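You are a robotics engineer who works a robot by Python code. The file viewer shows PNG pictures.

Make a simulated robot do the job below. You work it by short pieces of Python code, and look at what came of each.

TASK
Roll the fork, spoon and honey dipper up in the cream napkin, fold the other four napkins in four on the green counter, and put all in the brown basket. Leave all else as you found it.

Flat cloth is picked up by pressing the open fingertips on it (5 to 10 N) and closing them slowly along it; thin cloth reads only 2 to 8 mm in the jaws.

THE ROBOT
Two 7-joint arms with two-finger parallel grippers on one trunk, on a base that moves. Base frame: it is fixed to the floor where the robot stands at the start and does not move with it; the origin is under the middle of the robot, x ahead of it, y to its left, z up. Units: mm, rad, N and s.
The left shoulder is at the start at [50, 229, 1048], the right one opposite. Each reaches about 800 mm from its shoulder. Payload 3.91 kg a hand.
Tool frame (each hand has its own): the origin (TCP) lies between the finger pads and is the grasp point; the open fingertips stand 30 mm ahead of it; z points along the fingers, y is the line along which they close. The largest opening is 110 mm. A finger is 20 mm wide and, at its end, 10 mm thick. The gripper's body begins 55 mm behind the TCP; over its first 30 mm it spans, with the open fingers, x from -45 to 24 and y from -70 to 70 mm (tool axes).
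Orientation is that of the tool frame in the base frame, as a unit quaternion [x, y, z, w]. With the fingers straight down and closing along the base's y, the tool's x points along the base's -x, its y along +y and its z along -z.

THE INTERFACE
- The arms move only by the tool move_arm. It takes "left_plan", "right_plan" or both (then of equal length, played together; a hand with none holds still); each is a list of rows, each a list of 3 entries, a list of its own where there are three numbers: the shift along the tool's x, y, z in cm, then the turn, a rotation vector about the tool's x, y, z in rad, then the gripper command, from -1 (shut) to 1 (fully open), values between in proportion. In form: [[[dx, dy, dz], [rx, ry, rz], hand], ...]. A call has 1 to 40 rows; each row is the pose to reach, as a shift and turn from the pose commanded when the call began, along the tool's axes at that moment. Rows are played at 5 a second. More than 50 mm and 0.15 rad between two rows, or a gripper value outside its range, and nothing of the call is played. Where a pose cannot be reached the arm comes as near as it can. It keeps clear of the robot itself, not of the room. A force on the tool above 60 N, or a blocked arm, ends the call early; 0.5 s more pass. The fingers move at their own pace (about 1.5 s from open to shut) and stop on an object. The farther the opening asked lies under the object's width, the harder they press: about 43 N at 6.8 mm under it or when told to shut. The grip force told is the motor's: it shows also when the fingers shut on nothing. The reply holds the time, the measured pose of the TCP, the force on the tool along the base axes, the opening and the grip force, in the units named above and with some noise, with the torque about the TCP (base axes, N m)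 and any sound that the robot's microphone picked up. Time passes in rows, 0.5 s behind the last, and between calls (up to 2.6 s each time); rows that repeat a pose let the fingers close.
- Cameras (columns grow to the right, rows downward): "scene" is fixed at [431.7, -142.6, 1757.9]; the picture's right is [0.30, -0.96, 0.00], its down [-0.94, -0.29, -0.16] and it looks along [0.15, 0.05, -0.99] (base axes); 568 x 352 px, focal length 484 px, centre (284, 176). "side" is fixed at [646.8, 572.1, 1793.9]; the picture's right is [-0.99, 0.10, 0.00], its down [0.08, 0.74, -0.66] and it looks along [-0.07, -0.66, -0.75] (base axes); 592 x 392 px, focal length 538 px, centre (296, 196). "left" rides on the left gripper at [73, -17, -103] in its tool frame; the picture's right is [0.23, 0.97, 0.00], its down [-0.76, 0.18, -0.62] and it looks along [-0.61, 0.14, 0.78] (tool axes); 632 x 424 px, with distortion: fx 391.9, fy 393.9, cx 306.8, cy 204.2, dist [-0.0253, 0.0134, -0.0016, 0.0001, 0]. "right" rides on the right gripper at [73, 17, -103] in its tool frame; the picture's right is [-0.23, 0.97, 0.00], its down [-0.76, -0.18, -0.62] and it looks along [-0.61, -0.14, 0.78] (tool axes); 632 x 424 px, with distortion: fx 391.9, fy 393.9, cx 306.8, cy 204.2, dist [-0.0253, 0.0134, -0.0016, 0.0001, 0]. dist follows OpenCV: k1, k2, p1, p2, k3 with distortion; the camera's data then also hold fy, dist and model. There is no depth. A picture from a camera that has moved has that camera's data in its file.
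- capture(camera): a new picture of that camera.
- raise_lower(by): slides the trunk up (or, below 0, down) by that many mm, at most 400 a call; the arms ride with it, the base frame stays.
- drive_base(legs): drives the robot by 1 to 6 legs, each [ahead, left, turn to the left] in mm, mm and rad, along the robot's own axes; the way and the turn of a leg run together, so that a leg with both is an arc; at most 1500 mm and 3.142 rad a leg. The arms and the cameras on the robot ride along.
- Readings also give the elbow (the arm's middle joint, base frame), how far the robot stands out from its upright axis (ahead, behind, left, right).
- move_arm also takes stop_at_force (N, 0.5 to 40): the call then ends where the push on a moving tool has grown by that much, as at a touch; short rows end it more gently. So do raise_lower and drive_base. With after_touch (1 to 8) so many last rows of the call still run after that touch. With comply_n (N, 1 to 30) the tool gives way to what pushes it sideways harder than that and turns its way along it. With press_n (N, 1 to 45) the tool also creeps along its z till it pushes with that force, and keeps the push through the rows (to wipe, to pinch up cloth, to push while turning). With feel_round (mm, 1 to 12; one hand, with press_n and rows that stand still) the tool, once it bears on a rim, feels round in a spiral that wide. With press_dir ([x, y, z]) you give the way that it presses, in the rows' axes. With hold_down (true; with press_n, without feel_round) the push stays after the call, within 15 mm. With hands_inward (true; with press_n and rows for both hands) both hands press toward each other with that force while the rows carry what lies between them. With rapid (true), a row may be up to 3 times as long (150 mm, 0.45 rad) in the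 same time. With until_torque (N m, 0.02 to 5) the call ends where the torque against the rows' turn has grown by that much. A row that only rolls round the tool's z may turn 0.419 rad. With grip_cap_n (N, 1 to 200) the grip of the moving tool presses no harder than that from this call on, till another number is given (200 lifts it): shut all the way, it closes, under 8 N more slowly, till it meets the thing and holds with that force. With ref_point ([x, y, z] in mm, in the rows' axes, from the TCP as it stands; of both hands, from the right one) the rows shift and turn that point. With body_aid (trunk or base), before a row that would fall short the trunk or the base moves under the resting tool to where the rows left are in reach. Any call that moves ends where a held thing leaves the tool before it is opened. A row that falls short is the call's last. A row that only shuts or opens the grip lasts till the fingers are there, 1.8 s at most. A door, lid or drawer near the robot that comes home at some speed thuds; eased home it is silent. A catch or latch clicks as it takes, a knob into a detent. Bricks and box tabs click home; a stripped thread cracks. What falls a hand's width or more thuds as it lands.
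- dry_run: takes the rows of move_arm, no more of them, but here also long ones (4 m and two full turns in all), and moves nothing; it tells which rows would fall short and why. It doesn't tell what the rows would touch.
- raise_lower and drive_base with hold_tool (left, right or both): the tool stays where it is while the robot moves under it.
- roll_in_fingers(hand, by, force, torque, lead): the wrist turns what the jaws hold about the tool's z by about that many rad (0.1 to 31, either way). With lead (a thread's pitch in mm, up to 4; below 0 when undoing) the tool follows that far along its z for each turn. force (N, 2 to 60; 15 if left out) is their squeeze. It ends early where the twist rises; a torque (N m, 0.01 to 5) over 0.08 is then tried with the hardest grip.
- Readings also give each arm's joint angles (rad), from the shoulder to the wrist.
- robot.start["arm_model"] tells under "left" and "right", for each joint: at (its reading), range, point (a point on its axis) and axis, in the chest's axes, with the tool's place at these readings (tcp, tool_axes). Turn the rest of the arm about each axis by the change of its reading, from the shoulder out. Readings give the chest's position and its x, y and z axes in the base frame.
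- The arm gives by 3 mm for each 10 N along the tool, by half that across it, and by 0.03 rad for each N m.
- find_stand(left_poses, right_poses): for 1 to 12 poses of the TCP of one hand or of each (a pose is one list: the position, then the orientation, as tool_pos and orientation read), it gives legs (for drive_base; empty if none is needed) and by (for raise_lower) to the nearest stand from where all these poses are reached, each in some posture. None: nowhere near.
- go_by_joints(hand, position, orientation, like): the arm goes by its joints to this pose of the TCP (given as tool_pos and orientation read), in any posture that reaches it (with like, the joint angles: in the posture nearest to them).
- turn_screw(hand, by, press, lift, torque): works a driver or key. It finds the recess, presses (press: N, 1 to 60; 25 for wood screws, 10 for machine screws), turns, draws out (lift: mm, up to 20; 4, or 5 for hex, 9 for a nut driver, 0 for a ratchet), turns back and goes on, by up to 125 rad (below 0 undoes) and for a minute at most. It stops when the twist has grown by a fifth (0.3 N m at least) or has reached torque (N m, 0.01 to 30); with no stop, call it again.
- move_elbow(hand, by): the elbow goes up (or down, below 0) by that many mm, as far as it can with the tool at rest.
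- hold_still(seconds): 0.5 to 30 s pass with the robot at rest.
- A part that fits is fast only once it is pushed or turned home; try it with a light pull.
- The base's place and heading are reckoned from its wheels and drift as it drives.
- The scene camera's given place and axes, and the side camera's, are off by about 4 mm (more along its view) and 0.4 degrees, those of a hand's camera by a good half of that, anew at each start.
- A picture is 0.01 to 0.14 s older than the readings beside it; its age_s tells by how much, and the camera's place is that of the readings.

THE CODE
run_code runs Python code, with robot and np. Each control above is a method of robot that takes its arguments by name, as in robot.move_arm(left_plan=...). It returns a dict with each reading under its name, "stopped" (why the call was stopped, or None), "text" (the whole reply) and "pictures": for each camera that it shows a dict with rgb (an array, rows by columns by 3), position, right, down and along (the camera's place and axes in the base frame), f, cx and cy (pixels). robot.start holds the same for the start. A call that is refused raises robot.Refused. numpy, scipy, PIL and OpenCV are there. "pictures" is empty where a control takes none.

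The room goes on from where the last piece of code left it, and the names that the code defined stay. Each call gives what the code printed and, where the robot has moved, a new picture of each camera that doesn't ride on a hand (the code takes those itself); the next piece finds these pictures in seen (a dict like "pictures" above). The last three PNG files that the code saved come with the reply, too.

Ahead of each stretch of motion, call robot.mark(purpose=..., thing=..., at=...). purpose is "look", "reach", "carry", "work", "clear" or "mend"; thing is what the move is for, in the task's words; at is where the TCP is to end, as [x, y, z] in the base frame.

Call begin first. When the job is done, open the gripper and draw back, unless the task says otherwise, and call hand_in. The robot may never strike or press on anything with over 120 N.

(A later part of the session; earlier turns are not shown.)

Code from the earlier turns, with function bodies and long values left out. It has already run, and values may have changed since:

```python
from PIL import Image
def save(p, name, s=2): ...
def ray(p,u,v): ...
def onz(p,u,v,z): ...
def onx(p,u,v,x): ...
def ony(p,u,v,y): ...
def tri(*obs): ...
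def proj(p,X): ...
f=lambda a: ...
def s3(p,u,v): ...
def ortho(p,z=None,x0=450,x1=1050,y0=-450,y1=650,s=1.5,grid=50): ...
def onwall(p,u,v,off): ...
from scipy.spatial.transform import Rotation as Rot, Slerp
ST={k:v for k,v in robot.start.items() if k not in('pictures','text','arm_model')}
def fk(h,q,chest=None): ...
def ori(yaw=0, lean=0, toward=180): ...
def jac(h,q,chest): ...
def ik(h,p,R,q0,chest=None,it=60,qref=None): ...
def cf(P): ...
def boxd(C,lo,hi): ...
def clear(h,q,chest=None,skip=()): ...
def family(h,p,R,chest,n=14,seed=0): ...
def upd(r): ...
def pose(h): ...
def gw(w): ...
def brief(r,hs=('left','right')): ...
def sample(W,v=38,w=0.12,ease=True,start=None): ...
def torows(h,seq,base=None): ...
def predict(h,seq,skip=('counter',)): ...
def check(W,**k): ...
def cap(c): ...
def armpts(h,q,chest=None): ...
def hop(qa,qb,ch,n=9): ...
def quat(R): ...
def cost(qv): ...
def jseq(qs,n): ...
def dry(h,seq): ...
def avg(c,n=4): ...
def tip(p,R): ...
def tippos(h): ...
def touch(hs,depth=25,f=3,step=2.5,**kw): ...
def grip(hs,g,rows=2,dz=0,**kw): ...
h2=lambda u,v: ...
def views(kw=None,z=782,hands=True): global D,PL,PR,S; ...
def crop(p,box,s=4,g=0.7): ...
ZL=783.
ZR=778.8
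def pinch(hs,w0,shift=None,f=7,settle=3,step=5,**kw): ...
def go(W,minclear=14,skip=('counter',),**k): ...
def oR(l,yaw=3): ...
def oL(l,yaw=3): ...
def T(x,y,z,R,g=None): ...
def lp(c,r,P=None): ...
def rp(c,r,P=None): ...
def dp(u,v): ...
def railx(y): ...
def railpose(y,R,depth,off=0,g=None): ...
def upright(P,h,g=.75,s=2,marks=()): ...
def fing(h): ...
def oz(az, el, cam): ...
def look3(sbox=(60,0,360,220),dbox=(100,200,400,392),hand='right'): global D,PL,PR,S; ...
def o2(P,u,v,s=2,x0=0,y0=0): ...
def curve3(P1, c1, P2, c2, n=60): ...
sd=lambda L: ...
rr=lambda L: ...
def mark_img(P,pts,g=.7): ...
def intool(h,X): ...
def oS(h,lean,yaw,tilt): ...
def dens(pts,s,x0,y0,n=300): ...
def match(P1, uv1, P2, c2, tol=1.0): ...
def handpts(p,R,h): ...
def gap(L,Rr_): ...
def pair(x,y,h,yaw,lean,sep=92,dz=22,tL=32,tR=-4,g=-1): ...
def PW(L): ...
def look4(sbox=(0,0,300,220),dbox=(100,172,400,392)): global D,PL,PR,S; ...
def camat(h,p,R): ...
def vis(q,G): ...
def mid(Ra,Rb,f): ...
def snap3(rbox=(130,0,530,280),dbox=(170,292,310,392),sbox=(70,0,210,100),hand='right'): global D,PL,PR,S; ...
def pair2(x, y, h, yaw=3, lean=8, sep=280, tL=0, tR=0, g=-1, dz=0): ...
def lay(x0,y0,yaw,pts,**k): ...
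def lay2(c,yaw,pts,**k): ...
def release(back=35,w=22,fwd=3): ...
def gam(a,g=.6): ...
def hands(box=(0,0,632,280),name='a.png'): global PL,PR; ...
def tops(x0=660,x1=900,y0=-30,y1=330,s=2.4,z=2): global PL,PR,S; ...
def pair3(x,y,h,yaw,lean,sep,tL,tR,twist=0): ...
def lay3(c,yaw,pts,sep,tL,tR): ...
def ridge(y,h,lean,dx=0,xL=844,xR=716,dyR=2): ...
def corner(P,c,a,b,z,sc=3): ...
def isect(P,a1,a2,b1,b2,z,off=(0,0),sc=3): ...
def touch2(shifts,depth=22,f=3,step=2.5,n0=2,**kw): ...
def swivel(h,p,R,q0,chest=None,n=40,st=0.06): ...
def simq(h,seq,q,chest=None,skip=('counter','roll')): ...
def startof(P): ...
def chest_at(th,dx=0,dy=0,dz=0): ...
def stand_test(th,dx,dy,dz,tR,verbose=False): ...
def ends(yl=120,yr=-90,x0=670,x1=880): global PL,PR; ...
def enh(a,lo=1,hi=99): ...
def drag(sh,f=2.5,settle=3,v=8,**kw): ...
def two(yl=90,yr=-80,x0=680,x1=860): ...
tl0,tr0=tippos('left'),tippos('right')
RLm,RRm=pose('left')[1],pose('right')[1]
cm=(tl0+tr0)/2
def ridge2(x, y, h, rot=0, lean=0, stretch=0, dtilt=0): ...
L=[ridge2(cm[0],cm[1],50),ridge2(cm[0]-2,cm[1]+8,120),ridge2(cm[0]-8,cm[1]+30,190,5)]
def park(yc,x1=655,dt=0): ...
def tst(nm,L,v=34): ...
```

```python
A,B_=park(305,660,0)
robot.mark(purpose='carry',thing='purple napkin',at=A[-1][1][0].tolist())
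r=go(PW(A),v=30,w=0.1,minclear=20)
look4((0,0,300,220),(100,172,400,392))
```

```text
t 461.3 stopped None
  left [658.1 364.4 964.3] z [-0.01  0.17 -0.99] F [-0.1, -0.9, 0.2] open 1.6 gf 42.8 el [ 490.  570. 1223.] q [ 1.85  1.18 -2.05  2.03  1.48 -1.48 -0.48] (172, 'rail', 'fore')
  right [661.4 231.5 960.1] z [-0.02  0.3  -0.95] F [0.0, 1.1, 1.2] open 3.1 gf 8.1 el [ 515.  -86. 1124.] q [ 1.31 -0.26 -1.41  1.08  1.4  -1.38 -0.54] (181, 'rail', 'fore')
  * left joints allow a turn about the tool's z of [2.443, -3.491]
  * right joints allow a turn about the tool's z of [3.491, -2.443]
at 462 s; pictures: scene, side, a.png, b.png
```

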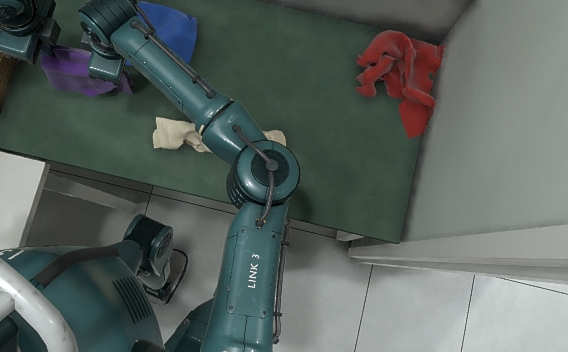

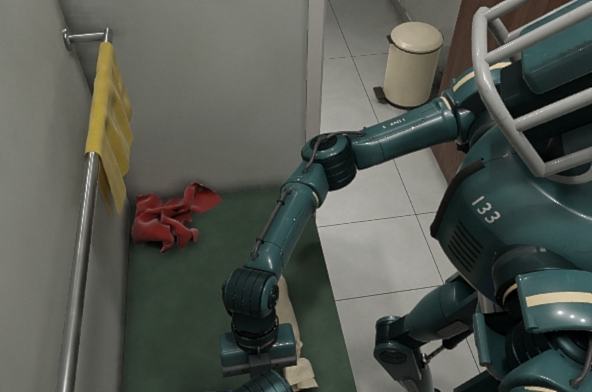

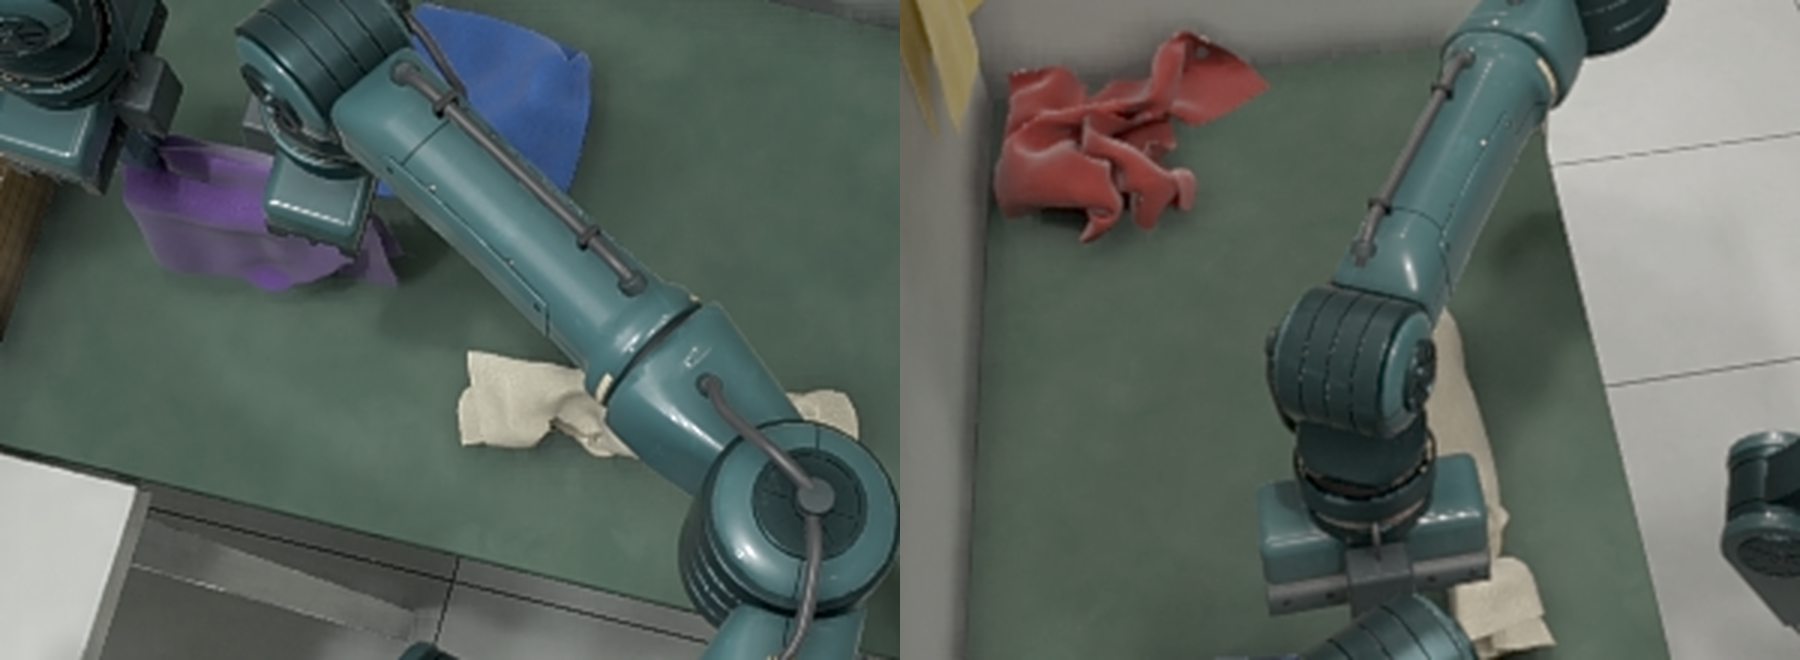

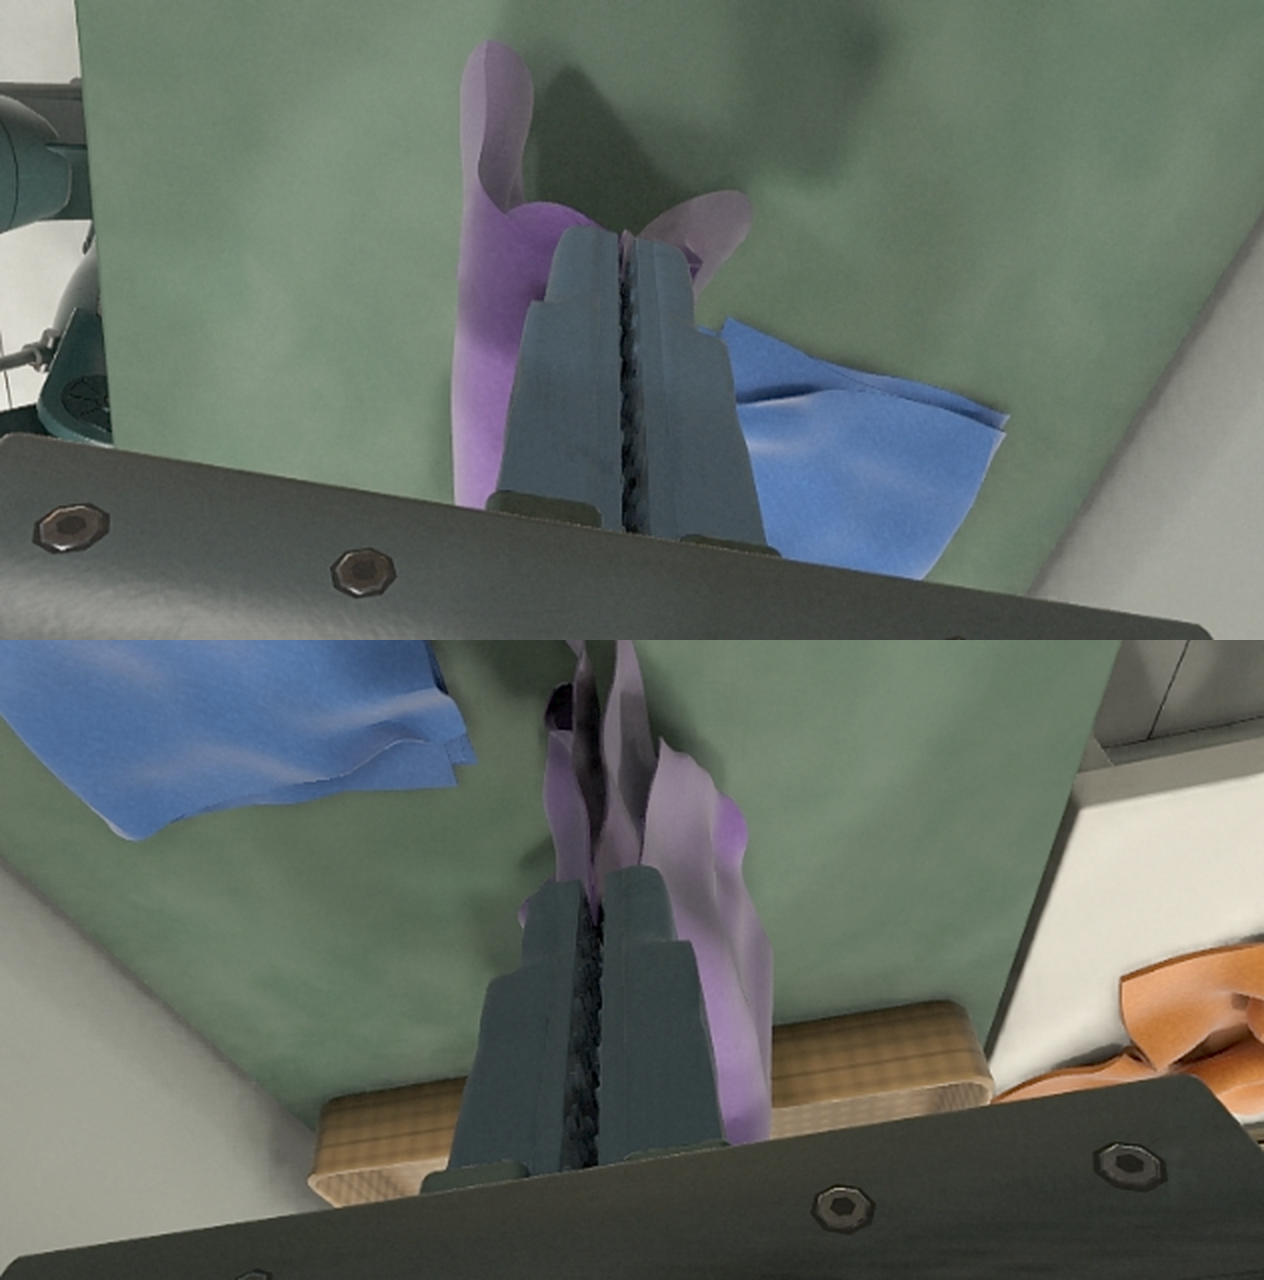

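```python
yc=305
B_=[ridge2(680,yc,146,85,0),ridge2(674,yc,126,85,1),ridge2(632,yc,96,85,4),ridge2(575,yc,54,85,9),ridge2(520,yc,12,85,13)]
S_=check(PW(B_),v=20)
robot.mark(purpose='work',thing='purple napkin',at=B_[-1][1][0].tolist())
r=go(PW(B_),v=20,minclear=14)
hands((0,0,632,300))
S=avg('scene',3);Image.fromarray(enh(gam(ortho(S,785,x0=470,x1=760,y0=170,y1=480,s=3,grid=25),.7))).save('c.png')
```

```text
left 14 rows {'clear': (76, 'white', 'hand', 13), 'ikerr': np.float64(0.0), 'lim': np.float64(0.08), 'q': [1.43, 1.27, -2.35, 2.44, 0.54, -1.26, 0.19], 'el': [463.0, 587.0, 1166.0]}
right 14 rows {'clear': (70, 'roll', 'hand', 13), 'ikerr': np.float64(0.0), 'lim': np.float64(0.09), 'q': [1.05, -0.12, -1.8, 1.64, 0.8, -1.18, 0.03], 'el': [485.0, -124.0, 1039.0]}
dry: every row is in reach
t 464.9 stopped None
  left [512.  363.5 826.1] z [ 0.21  0.17 -0.96] F [-0.3, -0.7, 0.8] open 1.6 gf 43.3 el [ 451.  593. 1154.] q [ 1.25  1.31 -2.15  2.44  0.55 -1.3   0.13] (77, 'white', 'hand')
  right [516.6 231.2 821.6] z [ 0.19  0.3  -0.93] F [0.5, 2.2, 1.5] open 3.1 gf 8.0 el [ 487. -124. 1042.] q [ 1.06 -0.12 -1.8   1.64  0.82 -1.17  0.03] (70, 'roll', 'hand')
  * left joints allow a turn about the tool's z of [3.142, -2.967]
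  * right joints allow a turn about the tool's z of [2.443, -3.491]
at 465 s; pictures: scene, side, a.png, c.png
```

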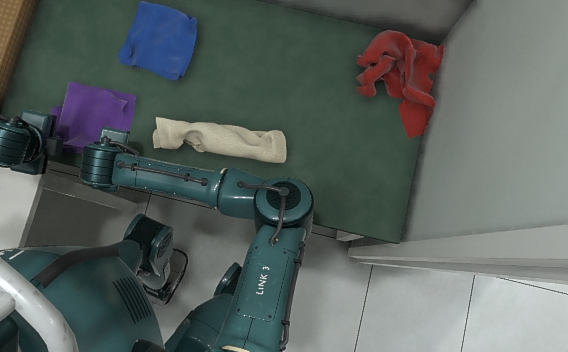

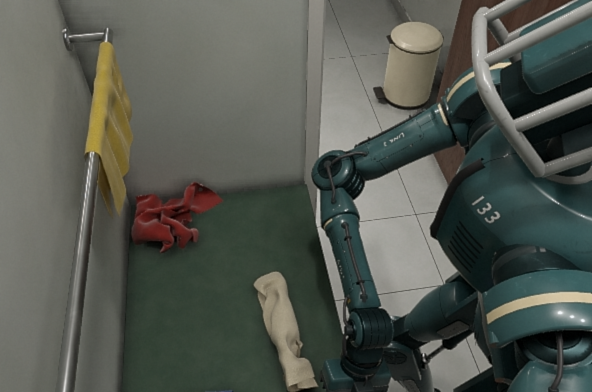

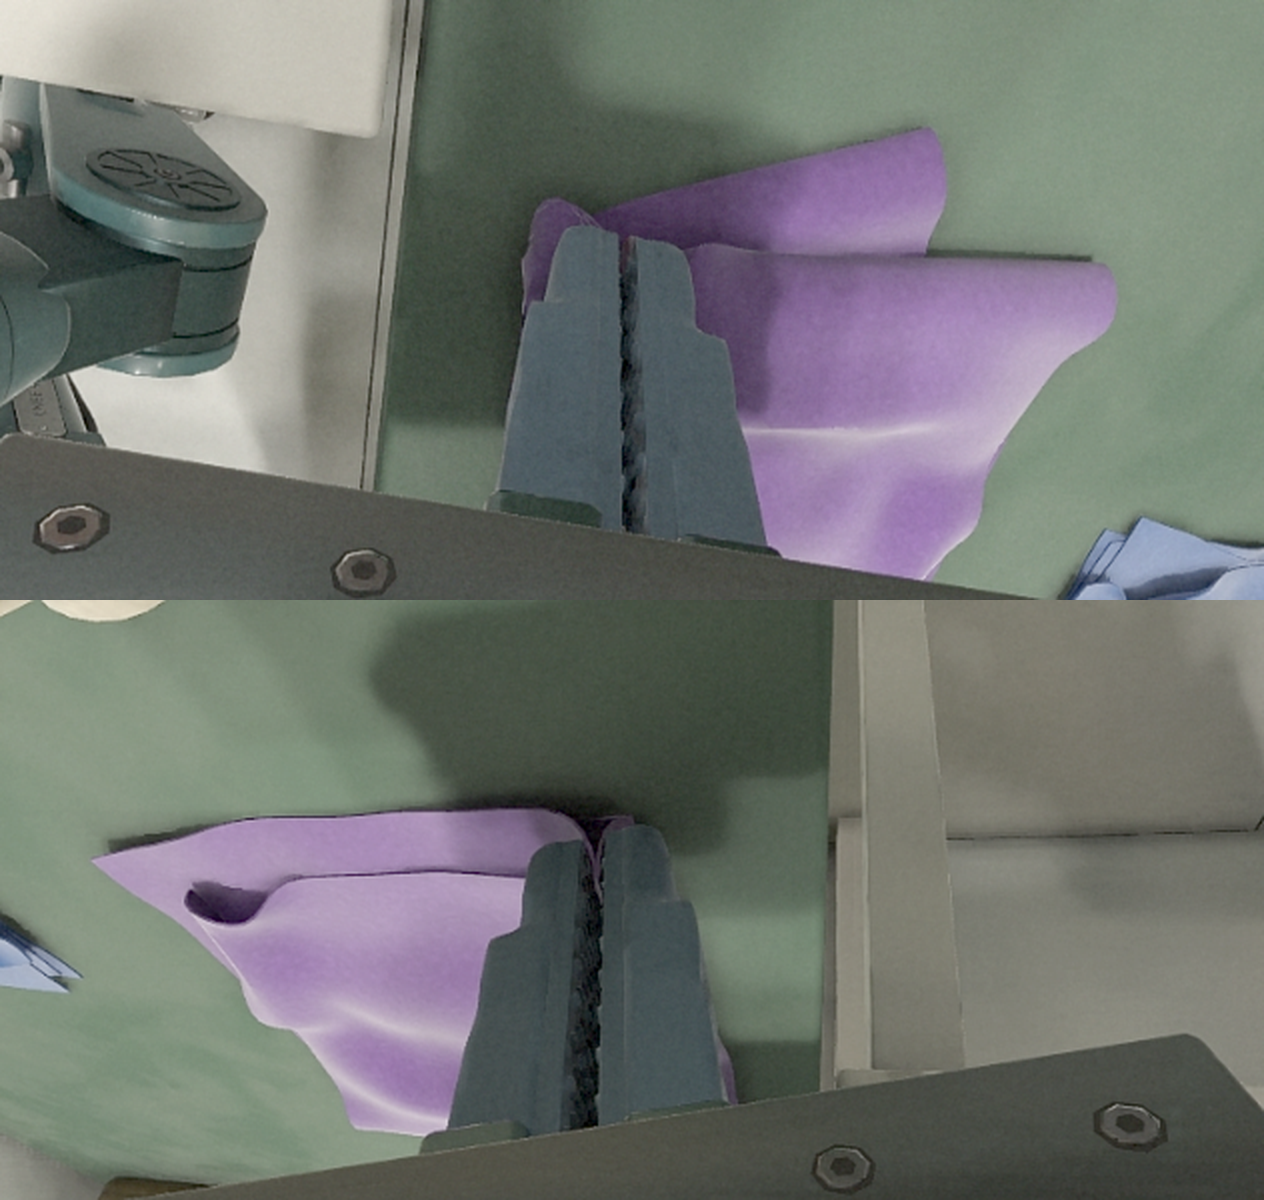

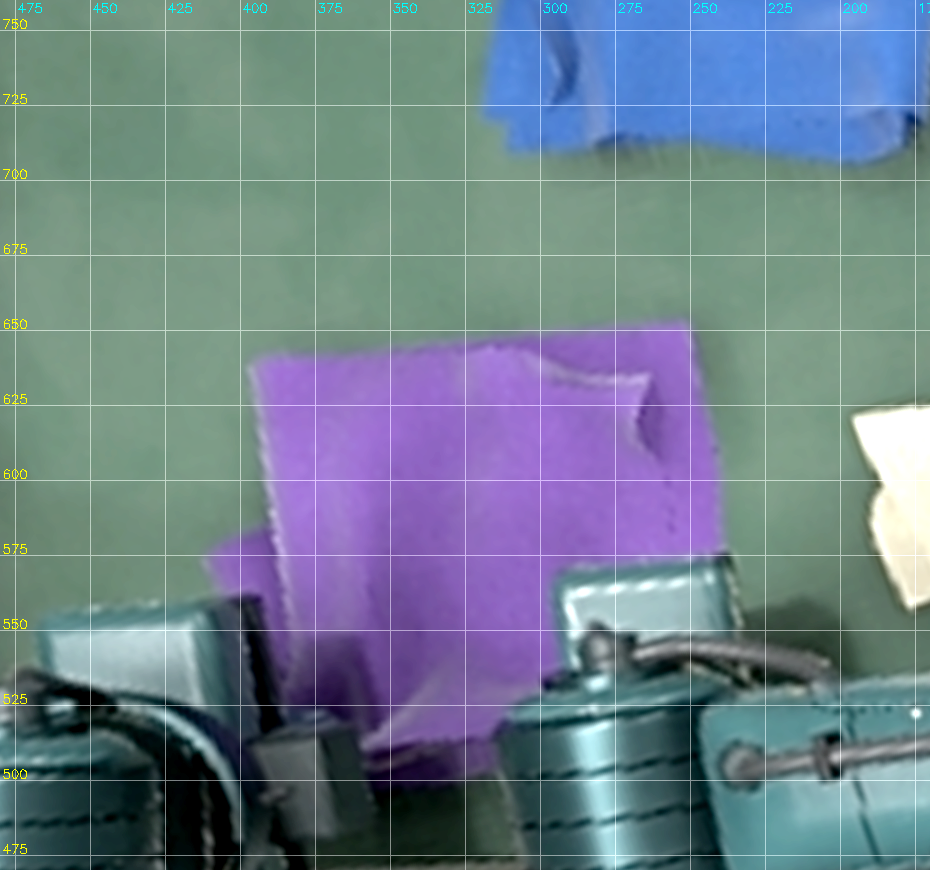

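```python
A=[ridge2(555,yc,72,85,10),ridge2(625,yc,135,85,6),ridge2(684,yc,155,85,6)]
B_=[ridge2(686,yc,122,85,12),ridge2(640,yc,116,85,18),ridge2(588,yc,110,85,18),ridge2(547,yc,86,85,15),ridge2(520,yc,52,85,12),ridge2(508,yc,12,85,10)]
S_=check(PW(A+B_),v=22)
robot.mark(purpose='mend',thing='purple napkin',at=B_[-1][1][0].tolist())
r=go(PW(A+B_[:3]),v=22,minclear=14)
hands((0,0,632,300))
S=avg('scene',3);Image.fromarray(enh(gam(ortho(S,785,x0=470,x1=760,y0=170,y1=480,s=3,grid=25),.7))).save('c.png')
```

```text
left 24 rows {'clear': (81, 'white', 'hand', 23), 'ikerr': np.float64(34.0), 'lim': np.float64(0.02), 'q': [1.26, 1.32, -2.16, 2.44, 0.59, -1.29, 0.11], 'el': [449.0, 594.0, 1156.0]}
right 24 rows {'clear': (68, 'roll', 'hand', 23), 'ikerr': np.float64(0.0), 'lim': np.float64(0.13), 'q': [1.07, -0.13, -1.81, 1.64, 0.87, -1.17, 0.04], 'el': [488.0, -123.0, 1044.0]}
dry: left hand would fall short: row 18, 19, 20, 21 (row 18: joint 4 at its end (1 is at the shoulder); short by 6.0 mm and 0.0 rad; another posture of the arm reaches the last pose; with body_aid the robot looks for a place from which the rows are in reach)
t 469.1 stopped None
  left [577.4 364.6 923.8] z [ 0.3   0.18 -0.94] F [-0.7, -0.1, 0.2] open 1.6 gf 43.1 el [ 429.  606. 1183.] q [ 1.48  1.42 -1.92  2.49  0.87 -1.43 -0.11] (154, 'basket', 'hand')
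  right [580.8 231.  918.4] z [ 0.28  0.3  -0.91] F [0.7, 1.7, 1.3] open 3.1 gf 7.9 el [ 511. -127. 1098.] q [ 1.25 -0.13 -1.64  1.64  0.96 -1.26 -0.06] (151, 'roll', 'hand')
  * left joints allow a turn about the tool's z of [2.967, -3.142]
  * right joints allow a turn about the tool's z of [3.316, -3.142]
at 469 s; pictures: scene, side, a.png, c.png
```

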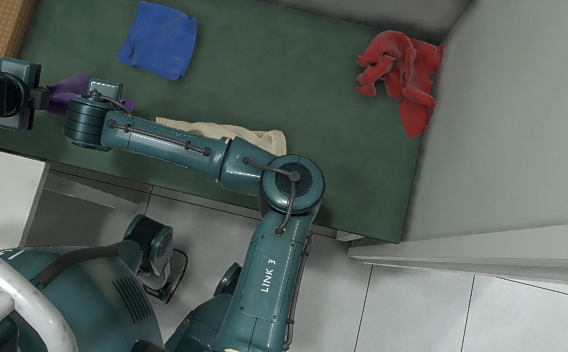

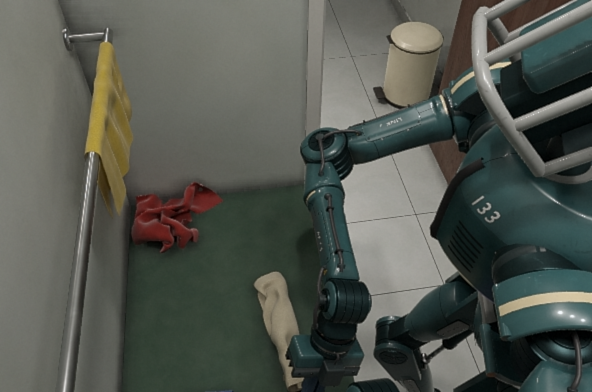

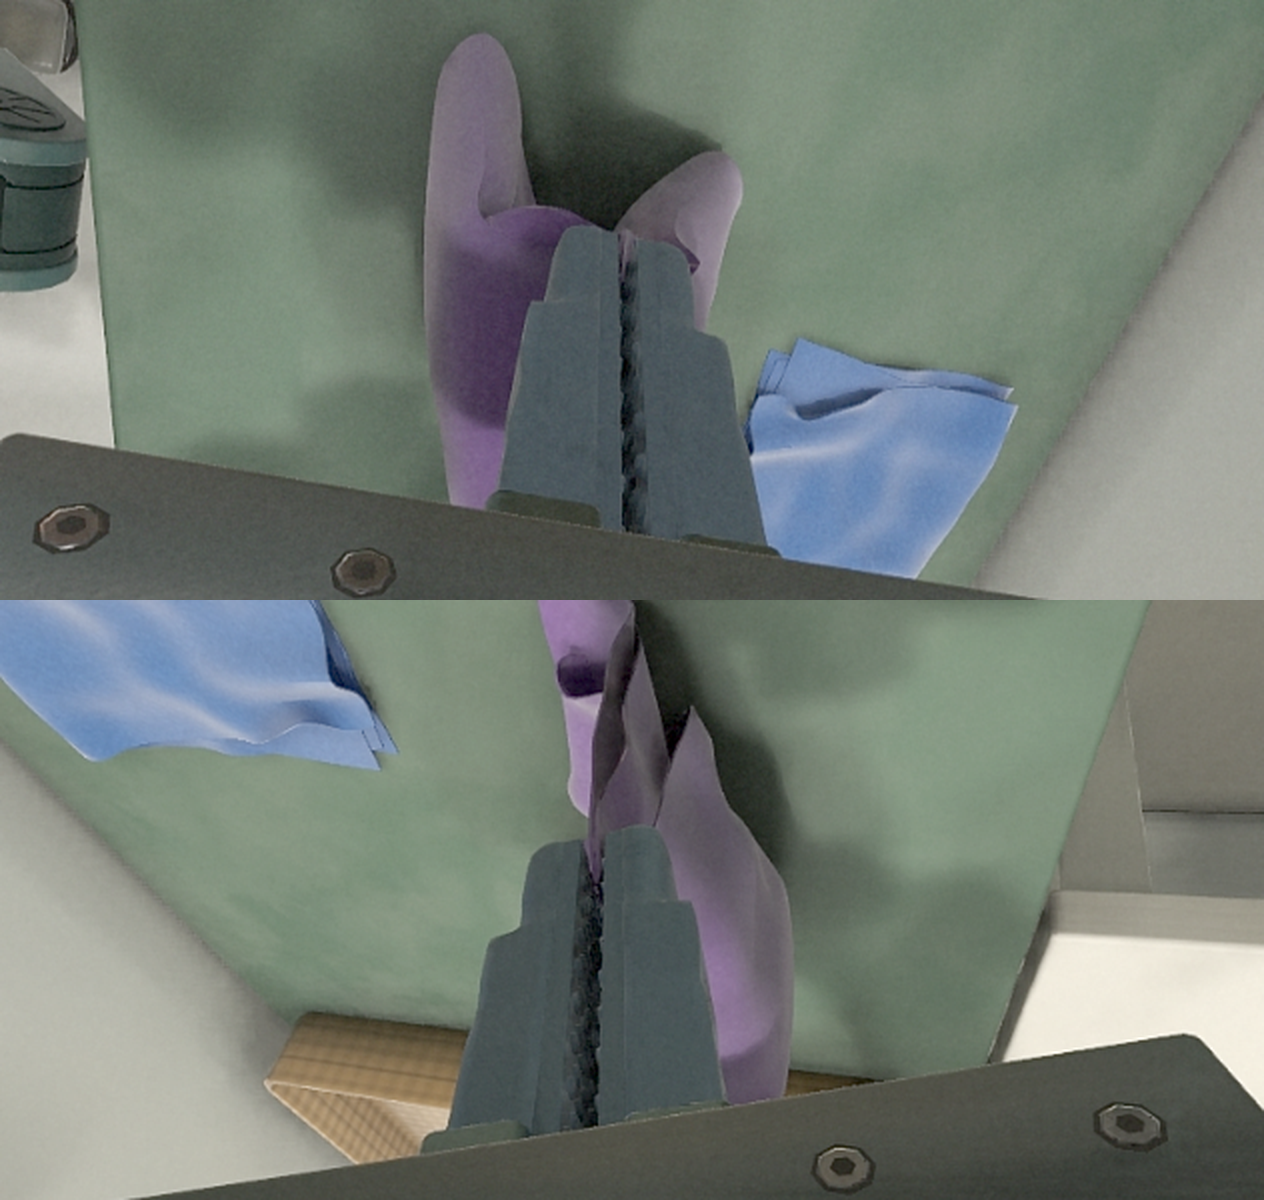

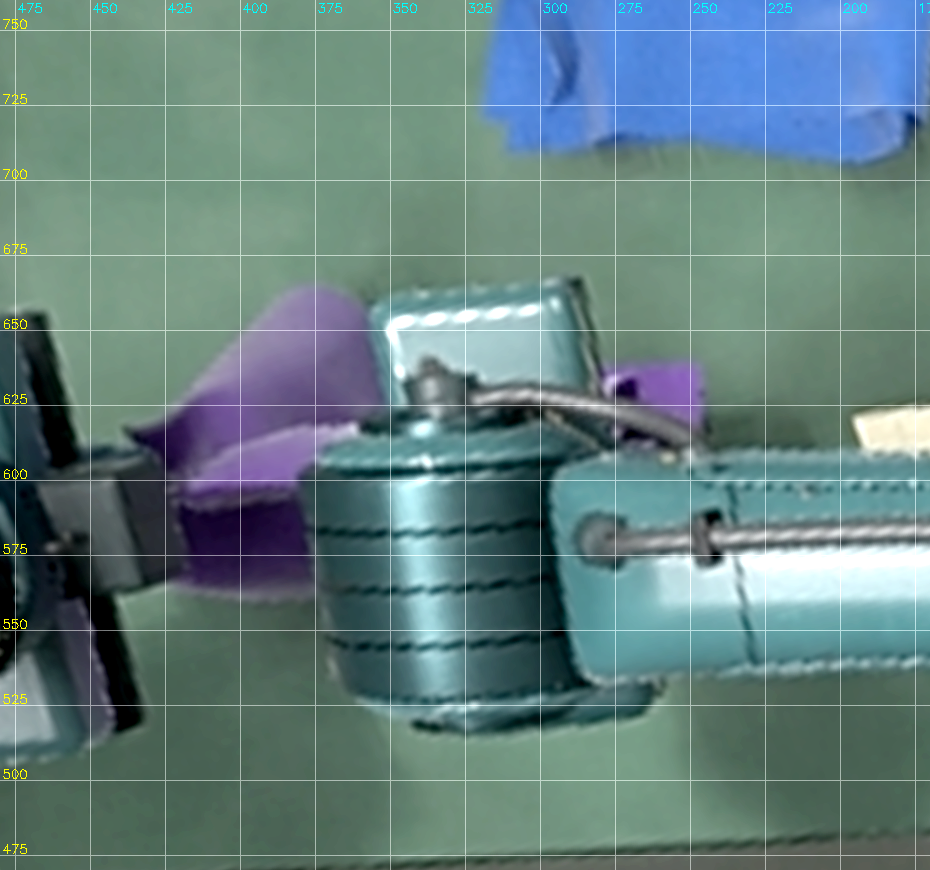

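```python
yc=290
A=[ridge2(560,300,140,85,6),ridge2(508,yc,148,85,-10)]
B_=[ridge2(510,yc,118,85,-12),ridge2(560,yc,108,85,-14),ridge2(615,yc,90,85,-12),ridge2(655,yc,55,85,-8),ridge2(678,yc,12,85,-4)]
S_=check(PW(A+B_),v=22)
```

```text
left 17 rows {'clear': (109, 'basket', 'hand', 16), 'ikerr': np.float64(0.0), 'lim': np.float64(0.02), 'q': [1.37, 1.0, -1.9, 1.73, 1.34, -1.28, -0.51], 'el': [531.0, 531.0, 1153.0]}
right 17 rows {'clear': (52, 'roll', 'hand', 16), 'ikerr': np.float64(12.6), 'lim': np.float64(0.02), 'q': [1.11, -0.38, -1.51, 0.6, 1.42, -1.21, -0.88], 'el': [490.0, -47.0, 1073.0]}
dry: every row is in reach
at 469 s; pictures: scene, side
```

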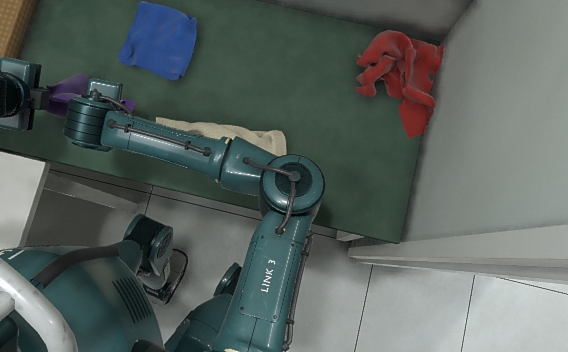

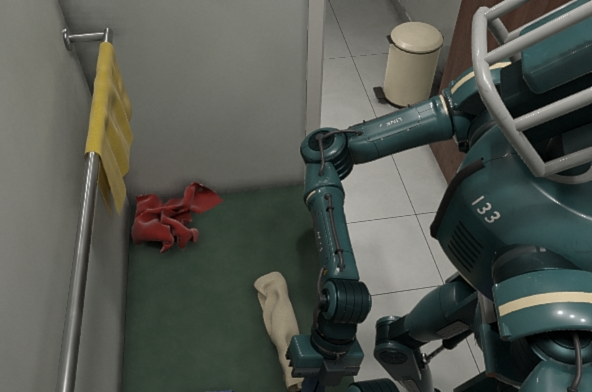

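```python
yc=286
A=[ridge2(562,298,140,85,4),ridge2(512,yc,146,85,-14)]
B_=[ridge2(513,yc,118,85,-16,0,2),ridge2(562,yc,108,85,-15,0,3),ridge2(615,yc,90,85,-12,0,4),ridge2(655,yc,55,85,-9,0,4),ridge2(678,yc,12,85,-6,0,4)]
S_=check(PW(A+B_),v=22)
robot.mark(purpose='work',thing='purple napkin',at=B_[-1][1][0].tolist())
r=go(PW(A+B_),v=22,minclear=14)
hands((0,0,632,300))
S=avg('scene',3);Image.fromarray(enh(gam(ortho(S,785,x0=470,x1=760,y0=170,y1=480,s=3,grid=25),.7))).save('c.png')
```

```text
left 17 rows {'clear': (104, 'roll', 'hand', 16), 'ikerr': np.float64(0.0), 'lim': np.float64(0.03), 'q': [1.37, 0.93, -1.91, 1.69, 1.35, -1.36, -0.5], 'el': [544.0, 515.0, 1149.0]}
right 17 rows {'clear': (51, 'roll', 'hand', 16), 'ikerr': np.float64(0.0), 'lim': np.float64(0.04), 'q': [1.09, -0.36, -1.46, 0.61, 1.45, -1.2, -0.94], 'el': [489.0, -53.0, 1067.0]}
dry: every row is in reach
t 473.1 stopped None
  left [679.  343.4 826.8] z [-0.1   0.23 -0.97] F [0.0, -1.2, 1.3] open 1.6 gf 42.9 el [ 544.  516. 1150.] q [ 1.38  0.93 -1.92  1.7   1.35 -1.35 -0.48] (104, 'roll', 'hand')
  right [683.9 211.1 820.6] z [-0.12  0.36 -0.92] F [0.1, 1.1, 1.7] open 3.1 gf 8.0 el [ 488.  -52. 1065.] q [ 1.09 -0.36 -1.44  0.6   1.44 -1.21 -0.95] (51, 'roll', 'hand')
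  * left joints allow a turn about the tool's z of [2.443, -3.491]
  * right joints allow a turn about the tool's z of [3.84, -1.92]
at 473 s; pictures: scene, side, a.png, c.png
```

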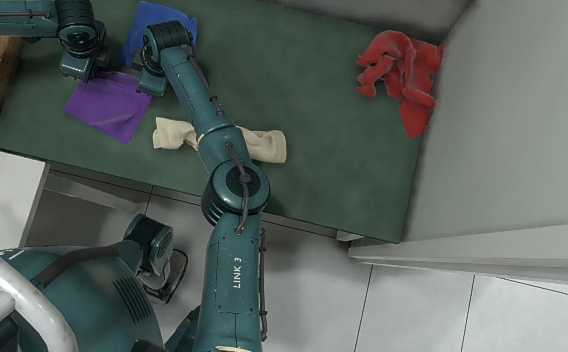

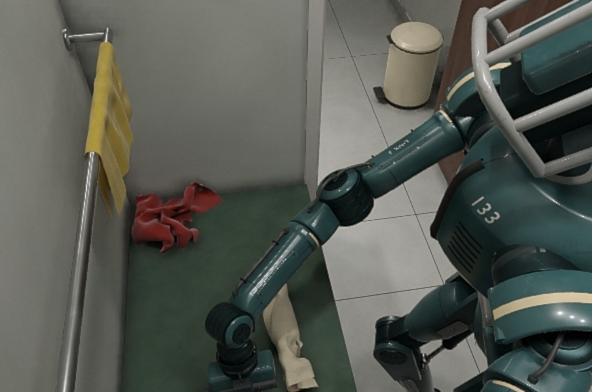

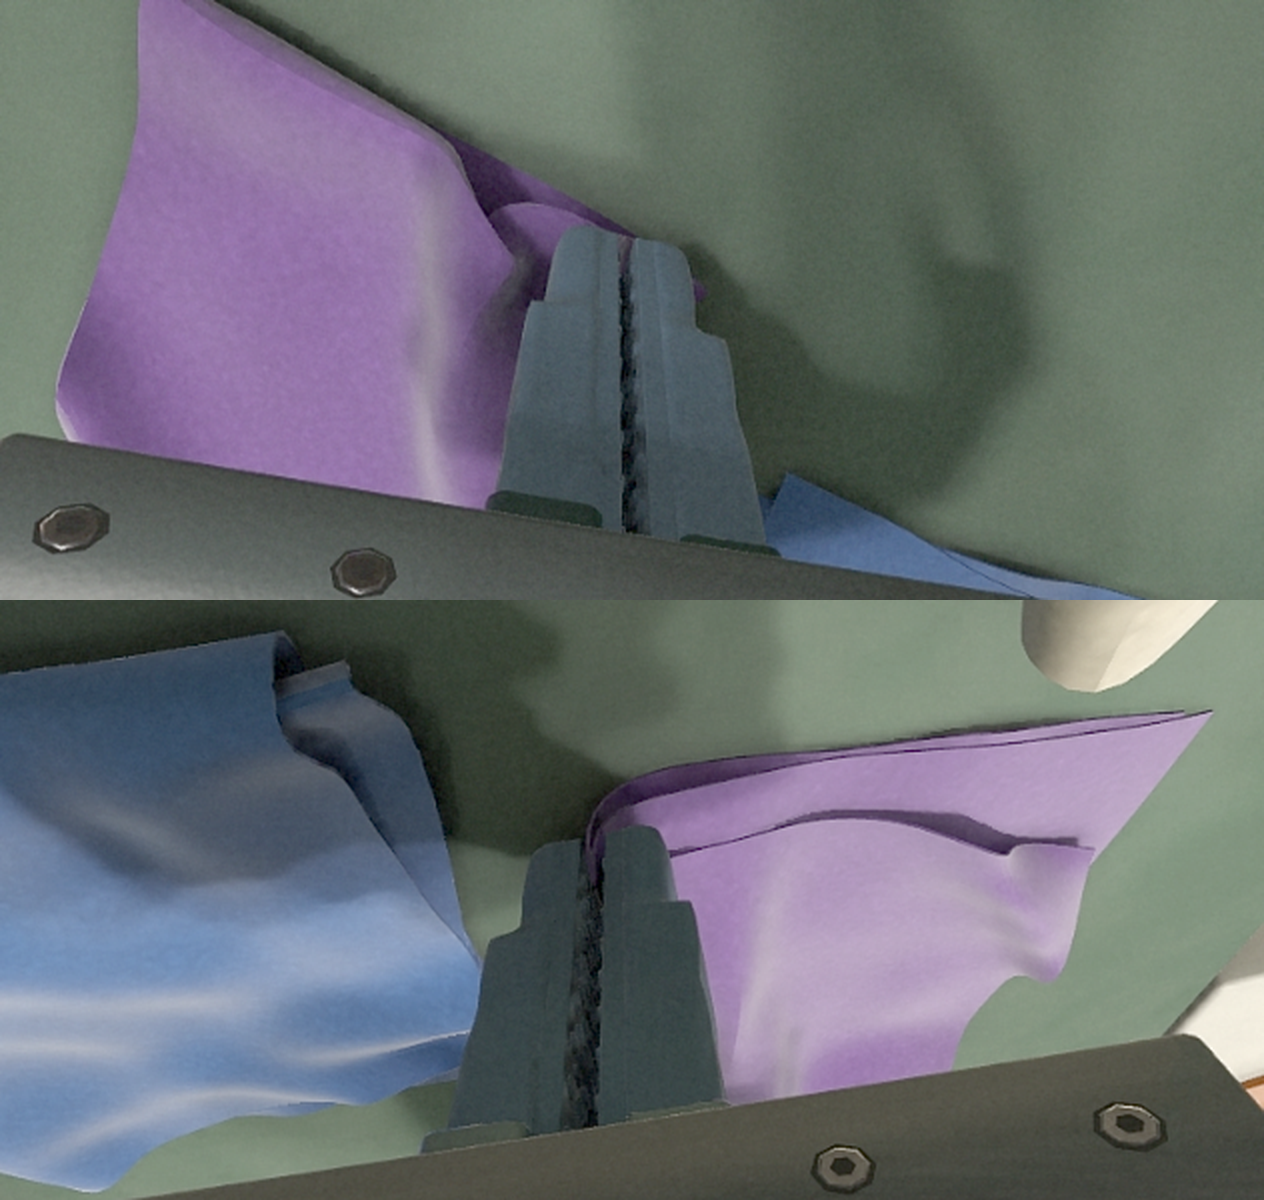

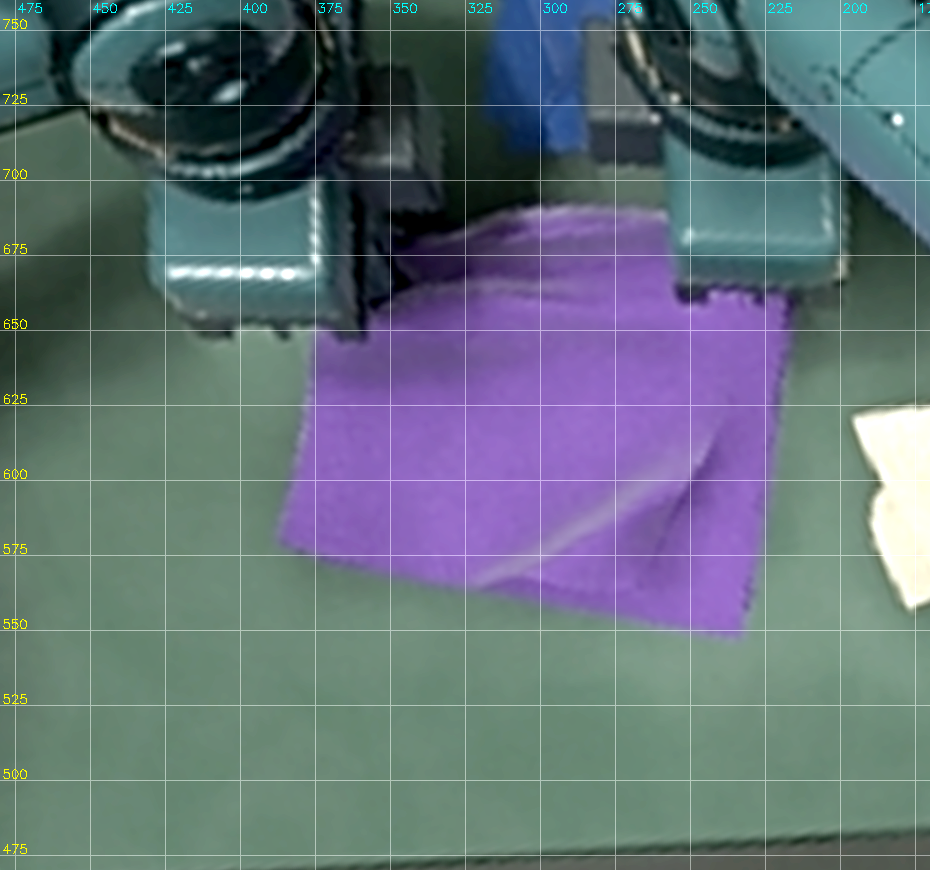

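```python
pl,Rl=pose('left');pr,Rr=pose('right')
W={'left':[(pl+[1,0,1],Rl,gw(20)),(pl+[10,-2,26],Rl,gw(26)),T(690,345,ZL+95,oS('left',3,2,0),gw(40))],
   'right':[(pr+[1,0,1],Rr,gw(20)),(pr+[6,-10,26],Rr,gw(26)),T(685,175,ZR+100,oS('right',3,2,8),gw(40))]}
robot.mark(purpose='clear',thing='purple napkin',at=W['right'][-1][0].tolist())
r=go(W,v=[8,16,30])
hands((0,0,632,300))
S=avg('scene',3);Image.fromarray(enh(gam(ortho(S,785,x0=470,x1=760,y0=170,y1=480,s=3,grid=25),.7))).save('c.png')
```

```text
t 480.0 stopped None
  left [688.8 345.8 907.6] z [ 0.05 -0.   -1.  ] F [-0.3, -0.2, 0.0] open 40.9 gf 0.0 el [ 494.  568. 1181.] q [ 1.5   1.18 -1.81  1.9   1.41 -1.26 -0.59] (143, 'basket', 'hand')
  right [683.3 170.9 909. ] z [ 0.05  0.14 -0.99] F [0.4, 0.7, 1.3] open 38.4 gf 0.0 el [ 516. -110. 1116.] q [ 1.3  -0.19 -1.53  1.09  1.32 -1.38 -0.53] (145, 'roll', 'hand')
  * left joints allow a turn about the tool's z of [2.443, -3.491]
  * right joints allow a turn about the tool's z of [3.665, -2.443]
at 480 s; pictures: scene, side, a.png, c.png
```

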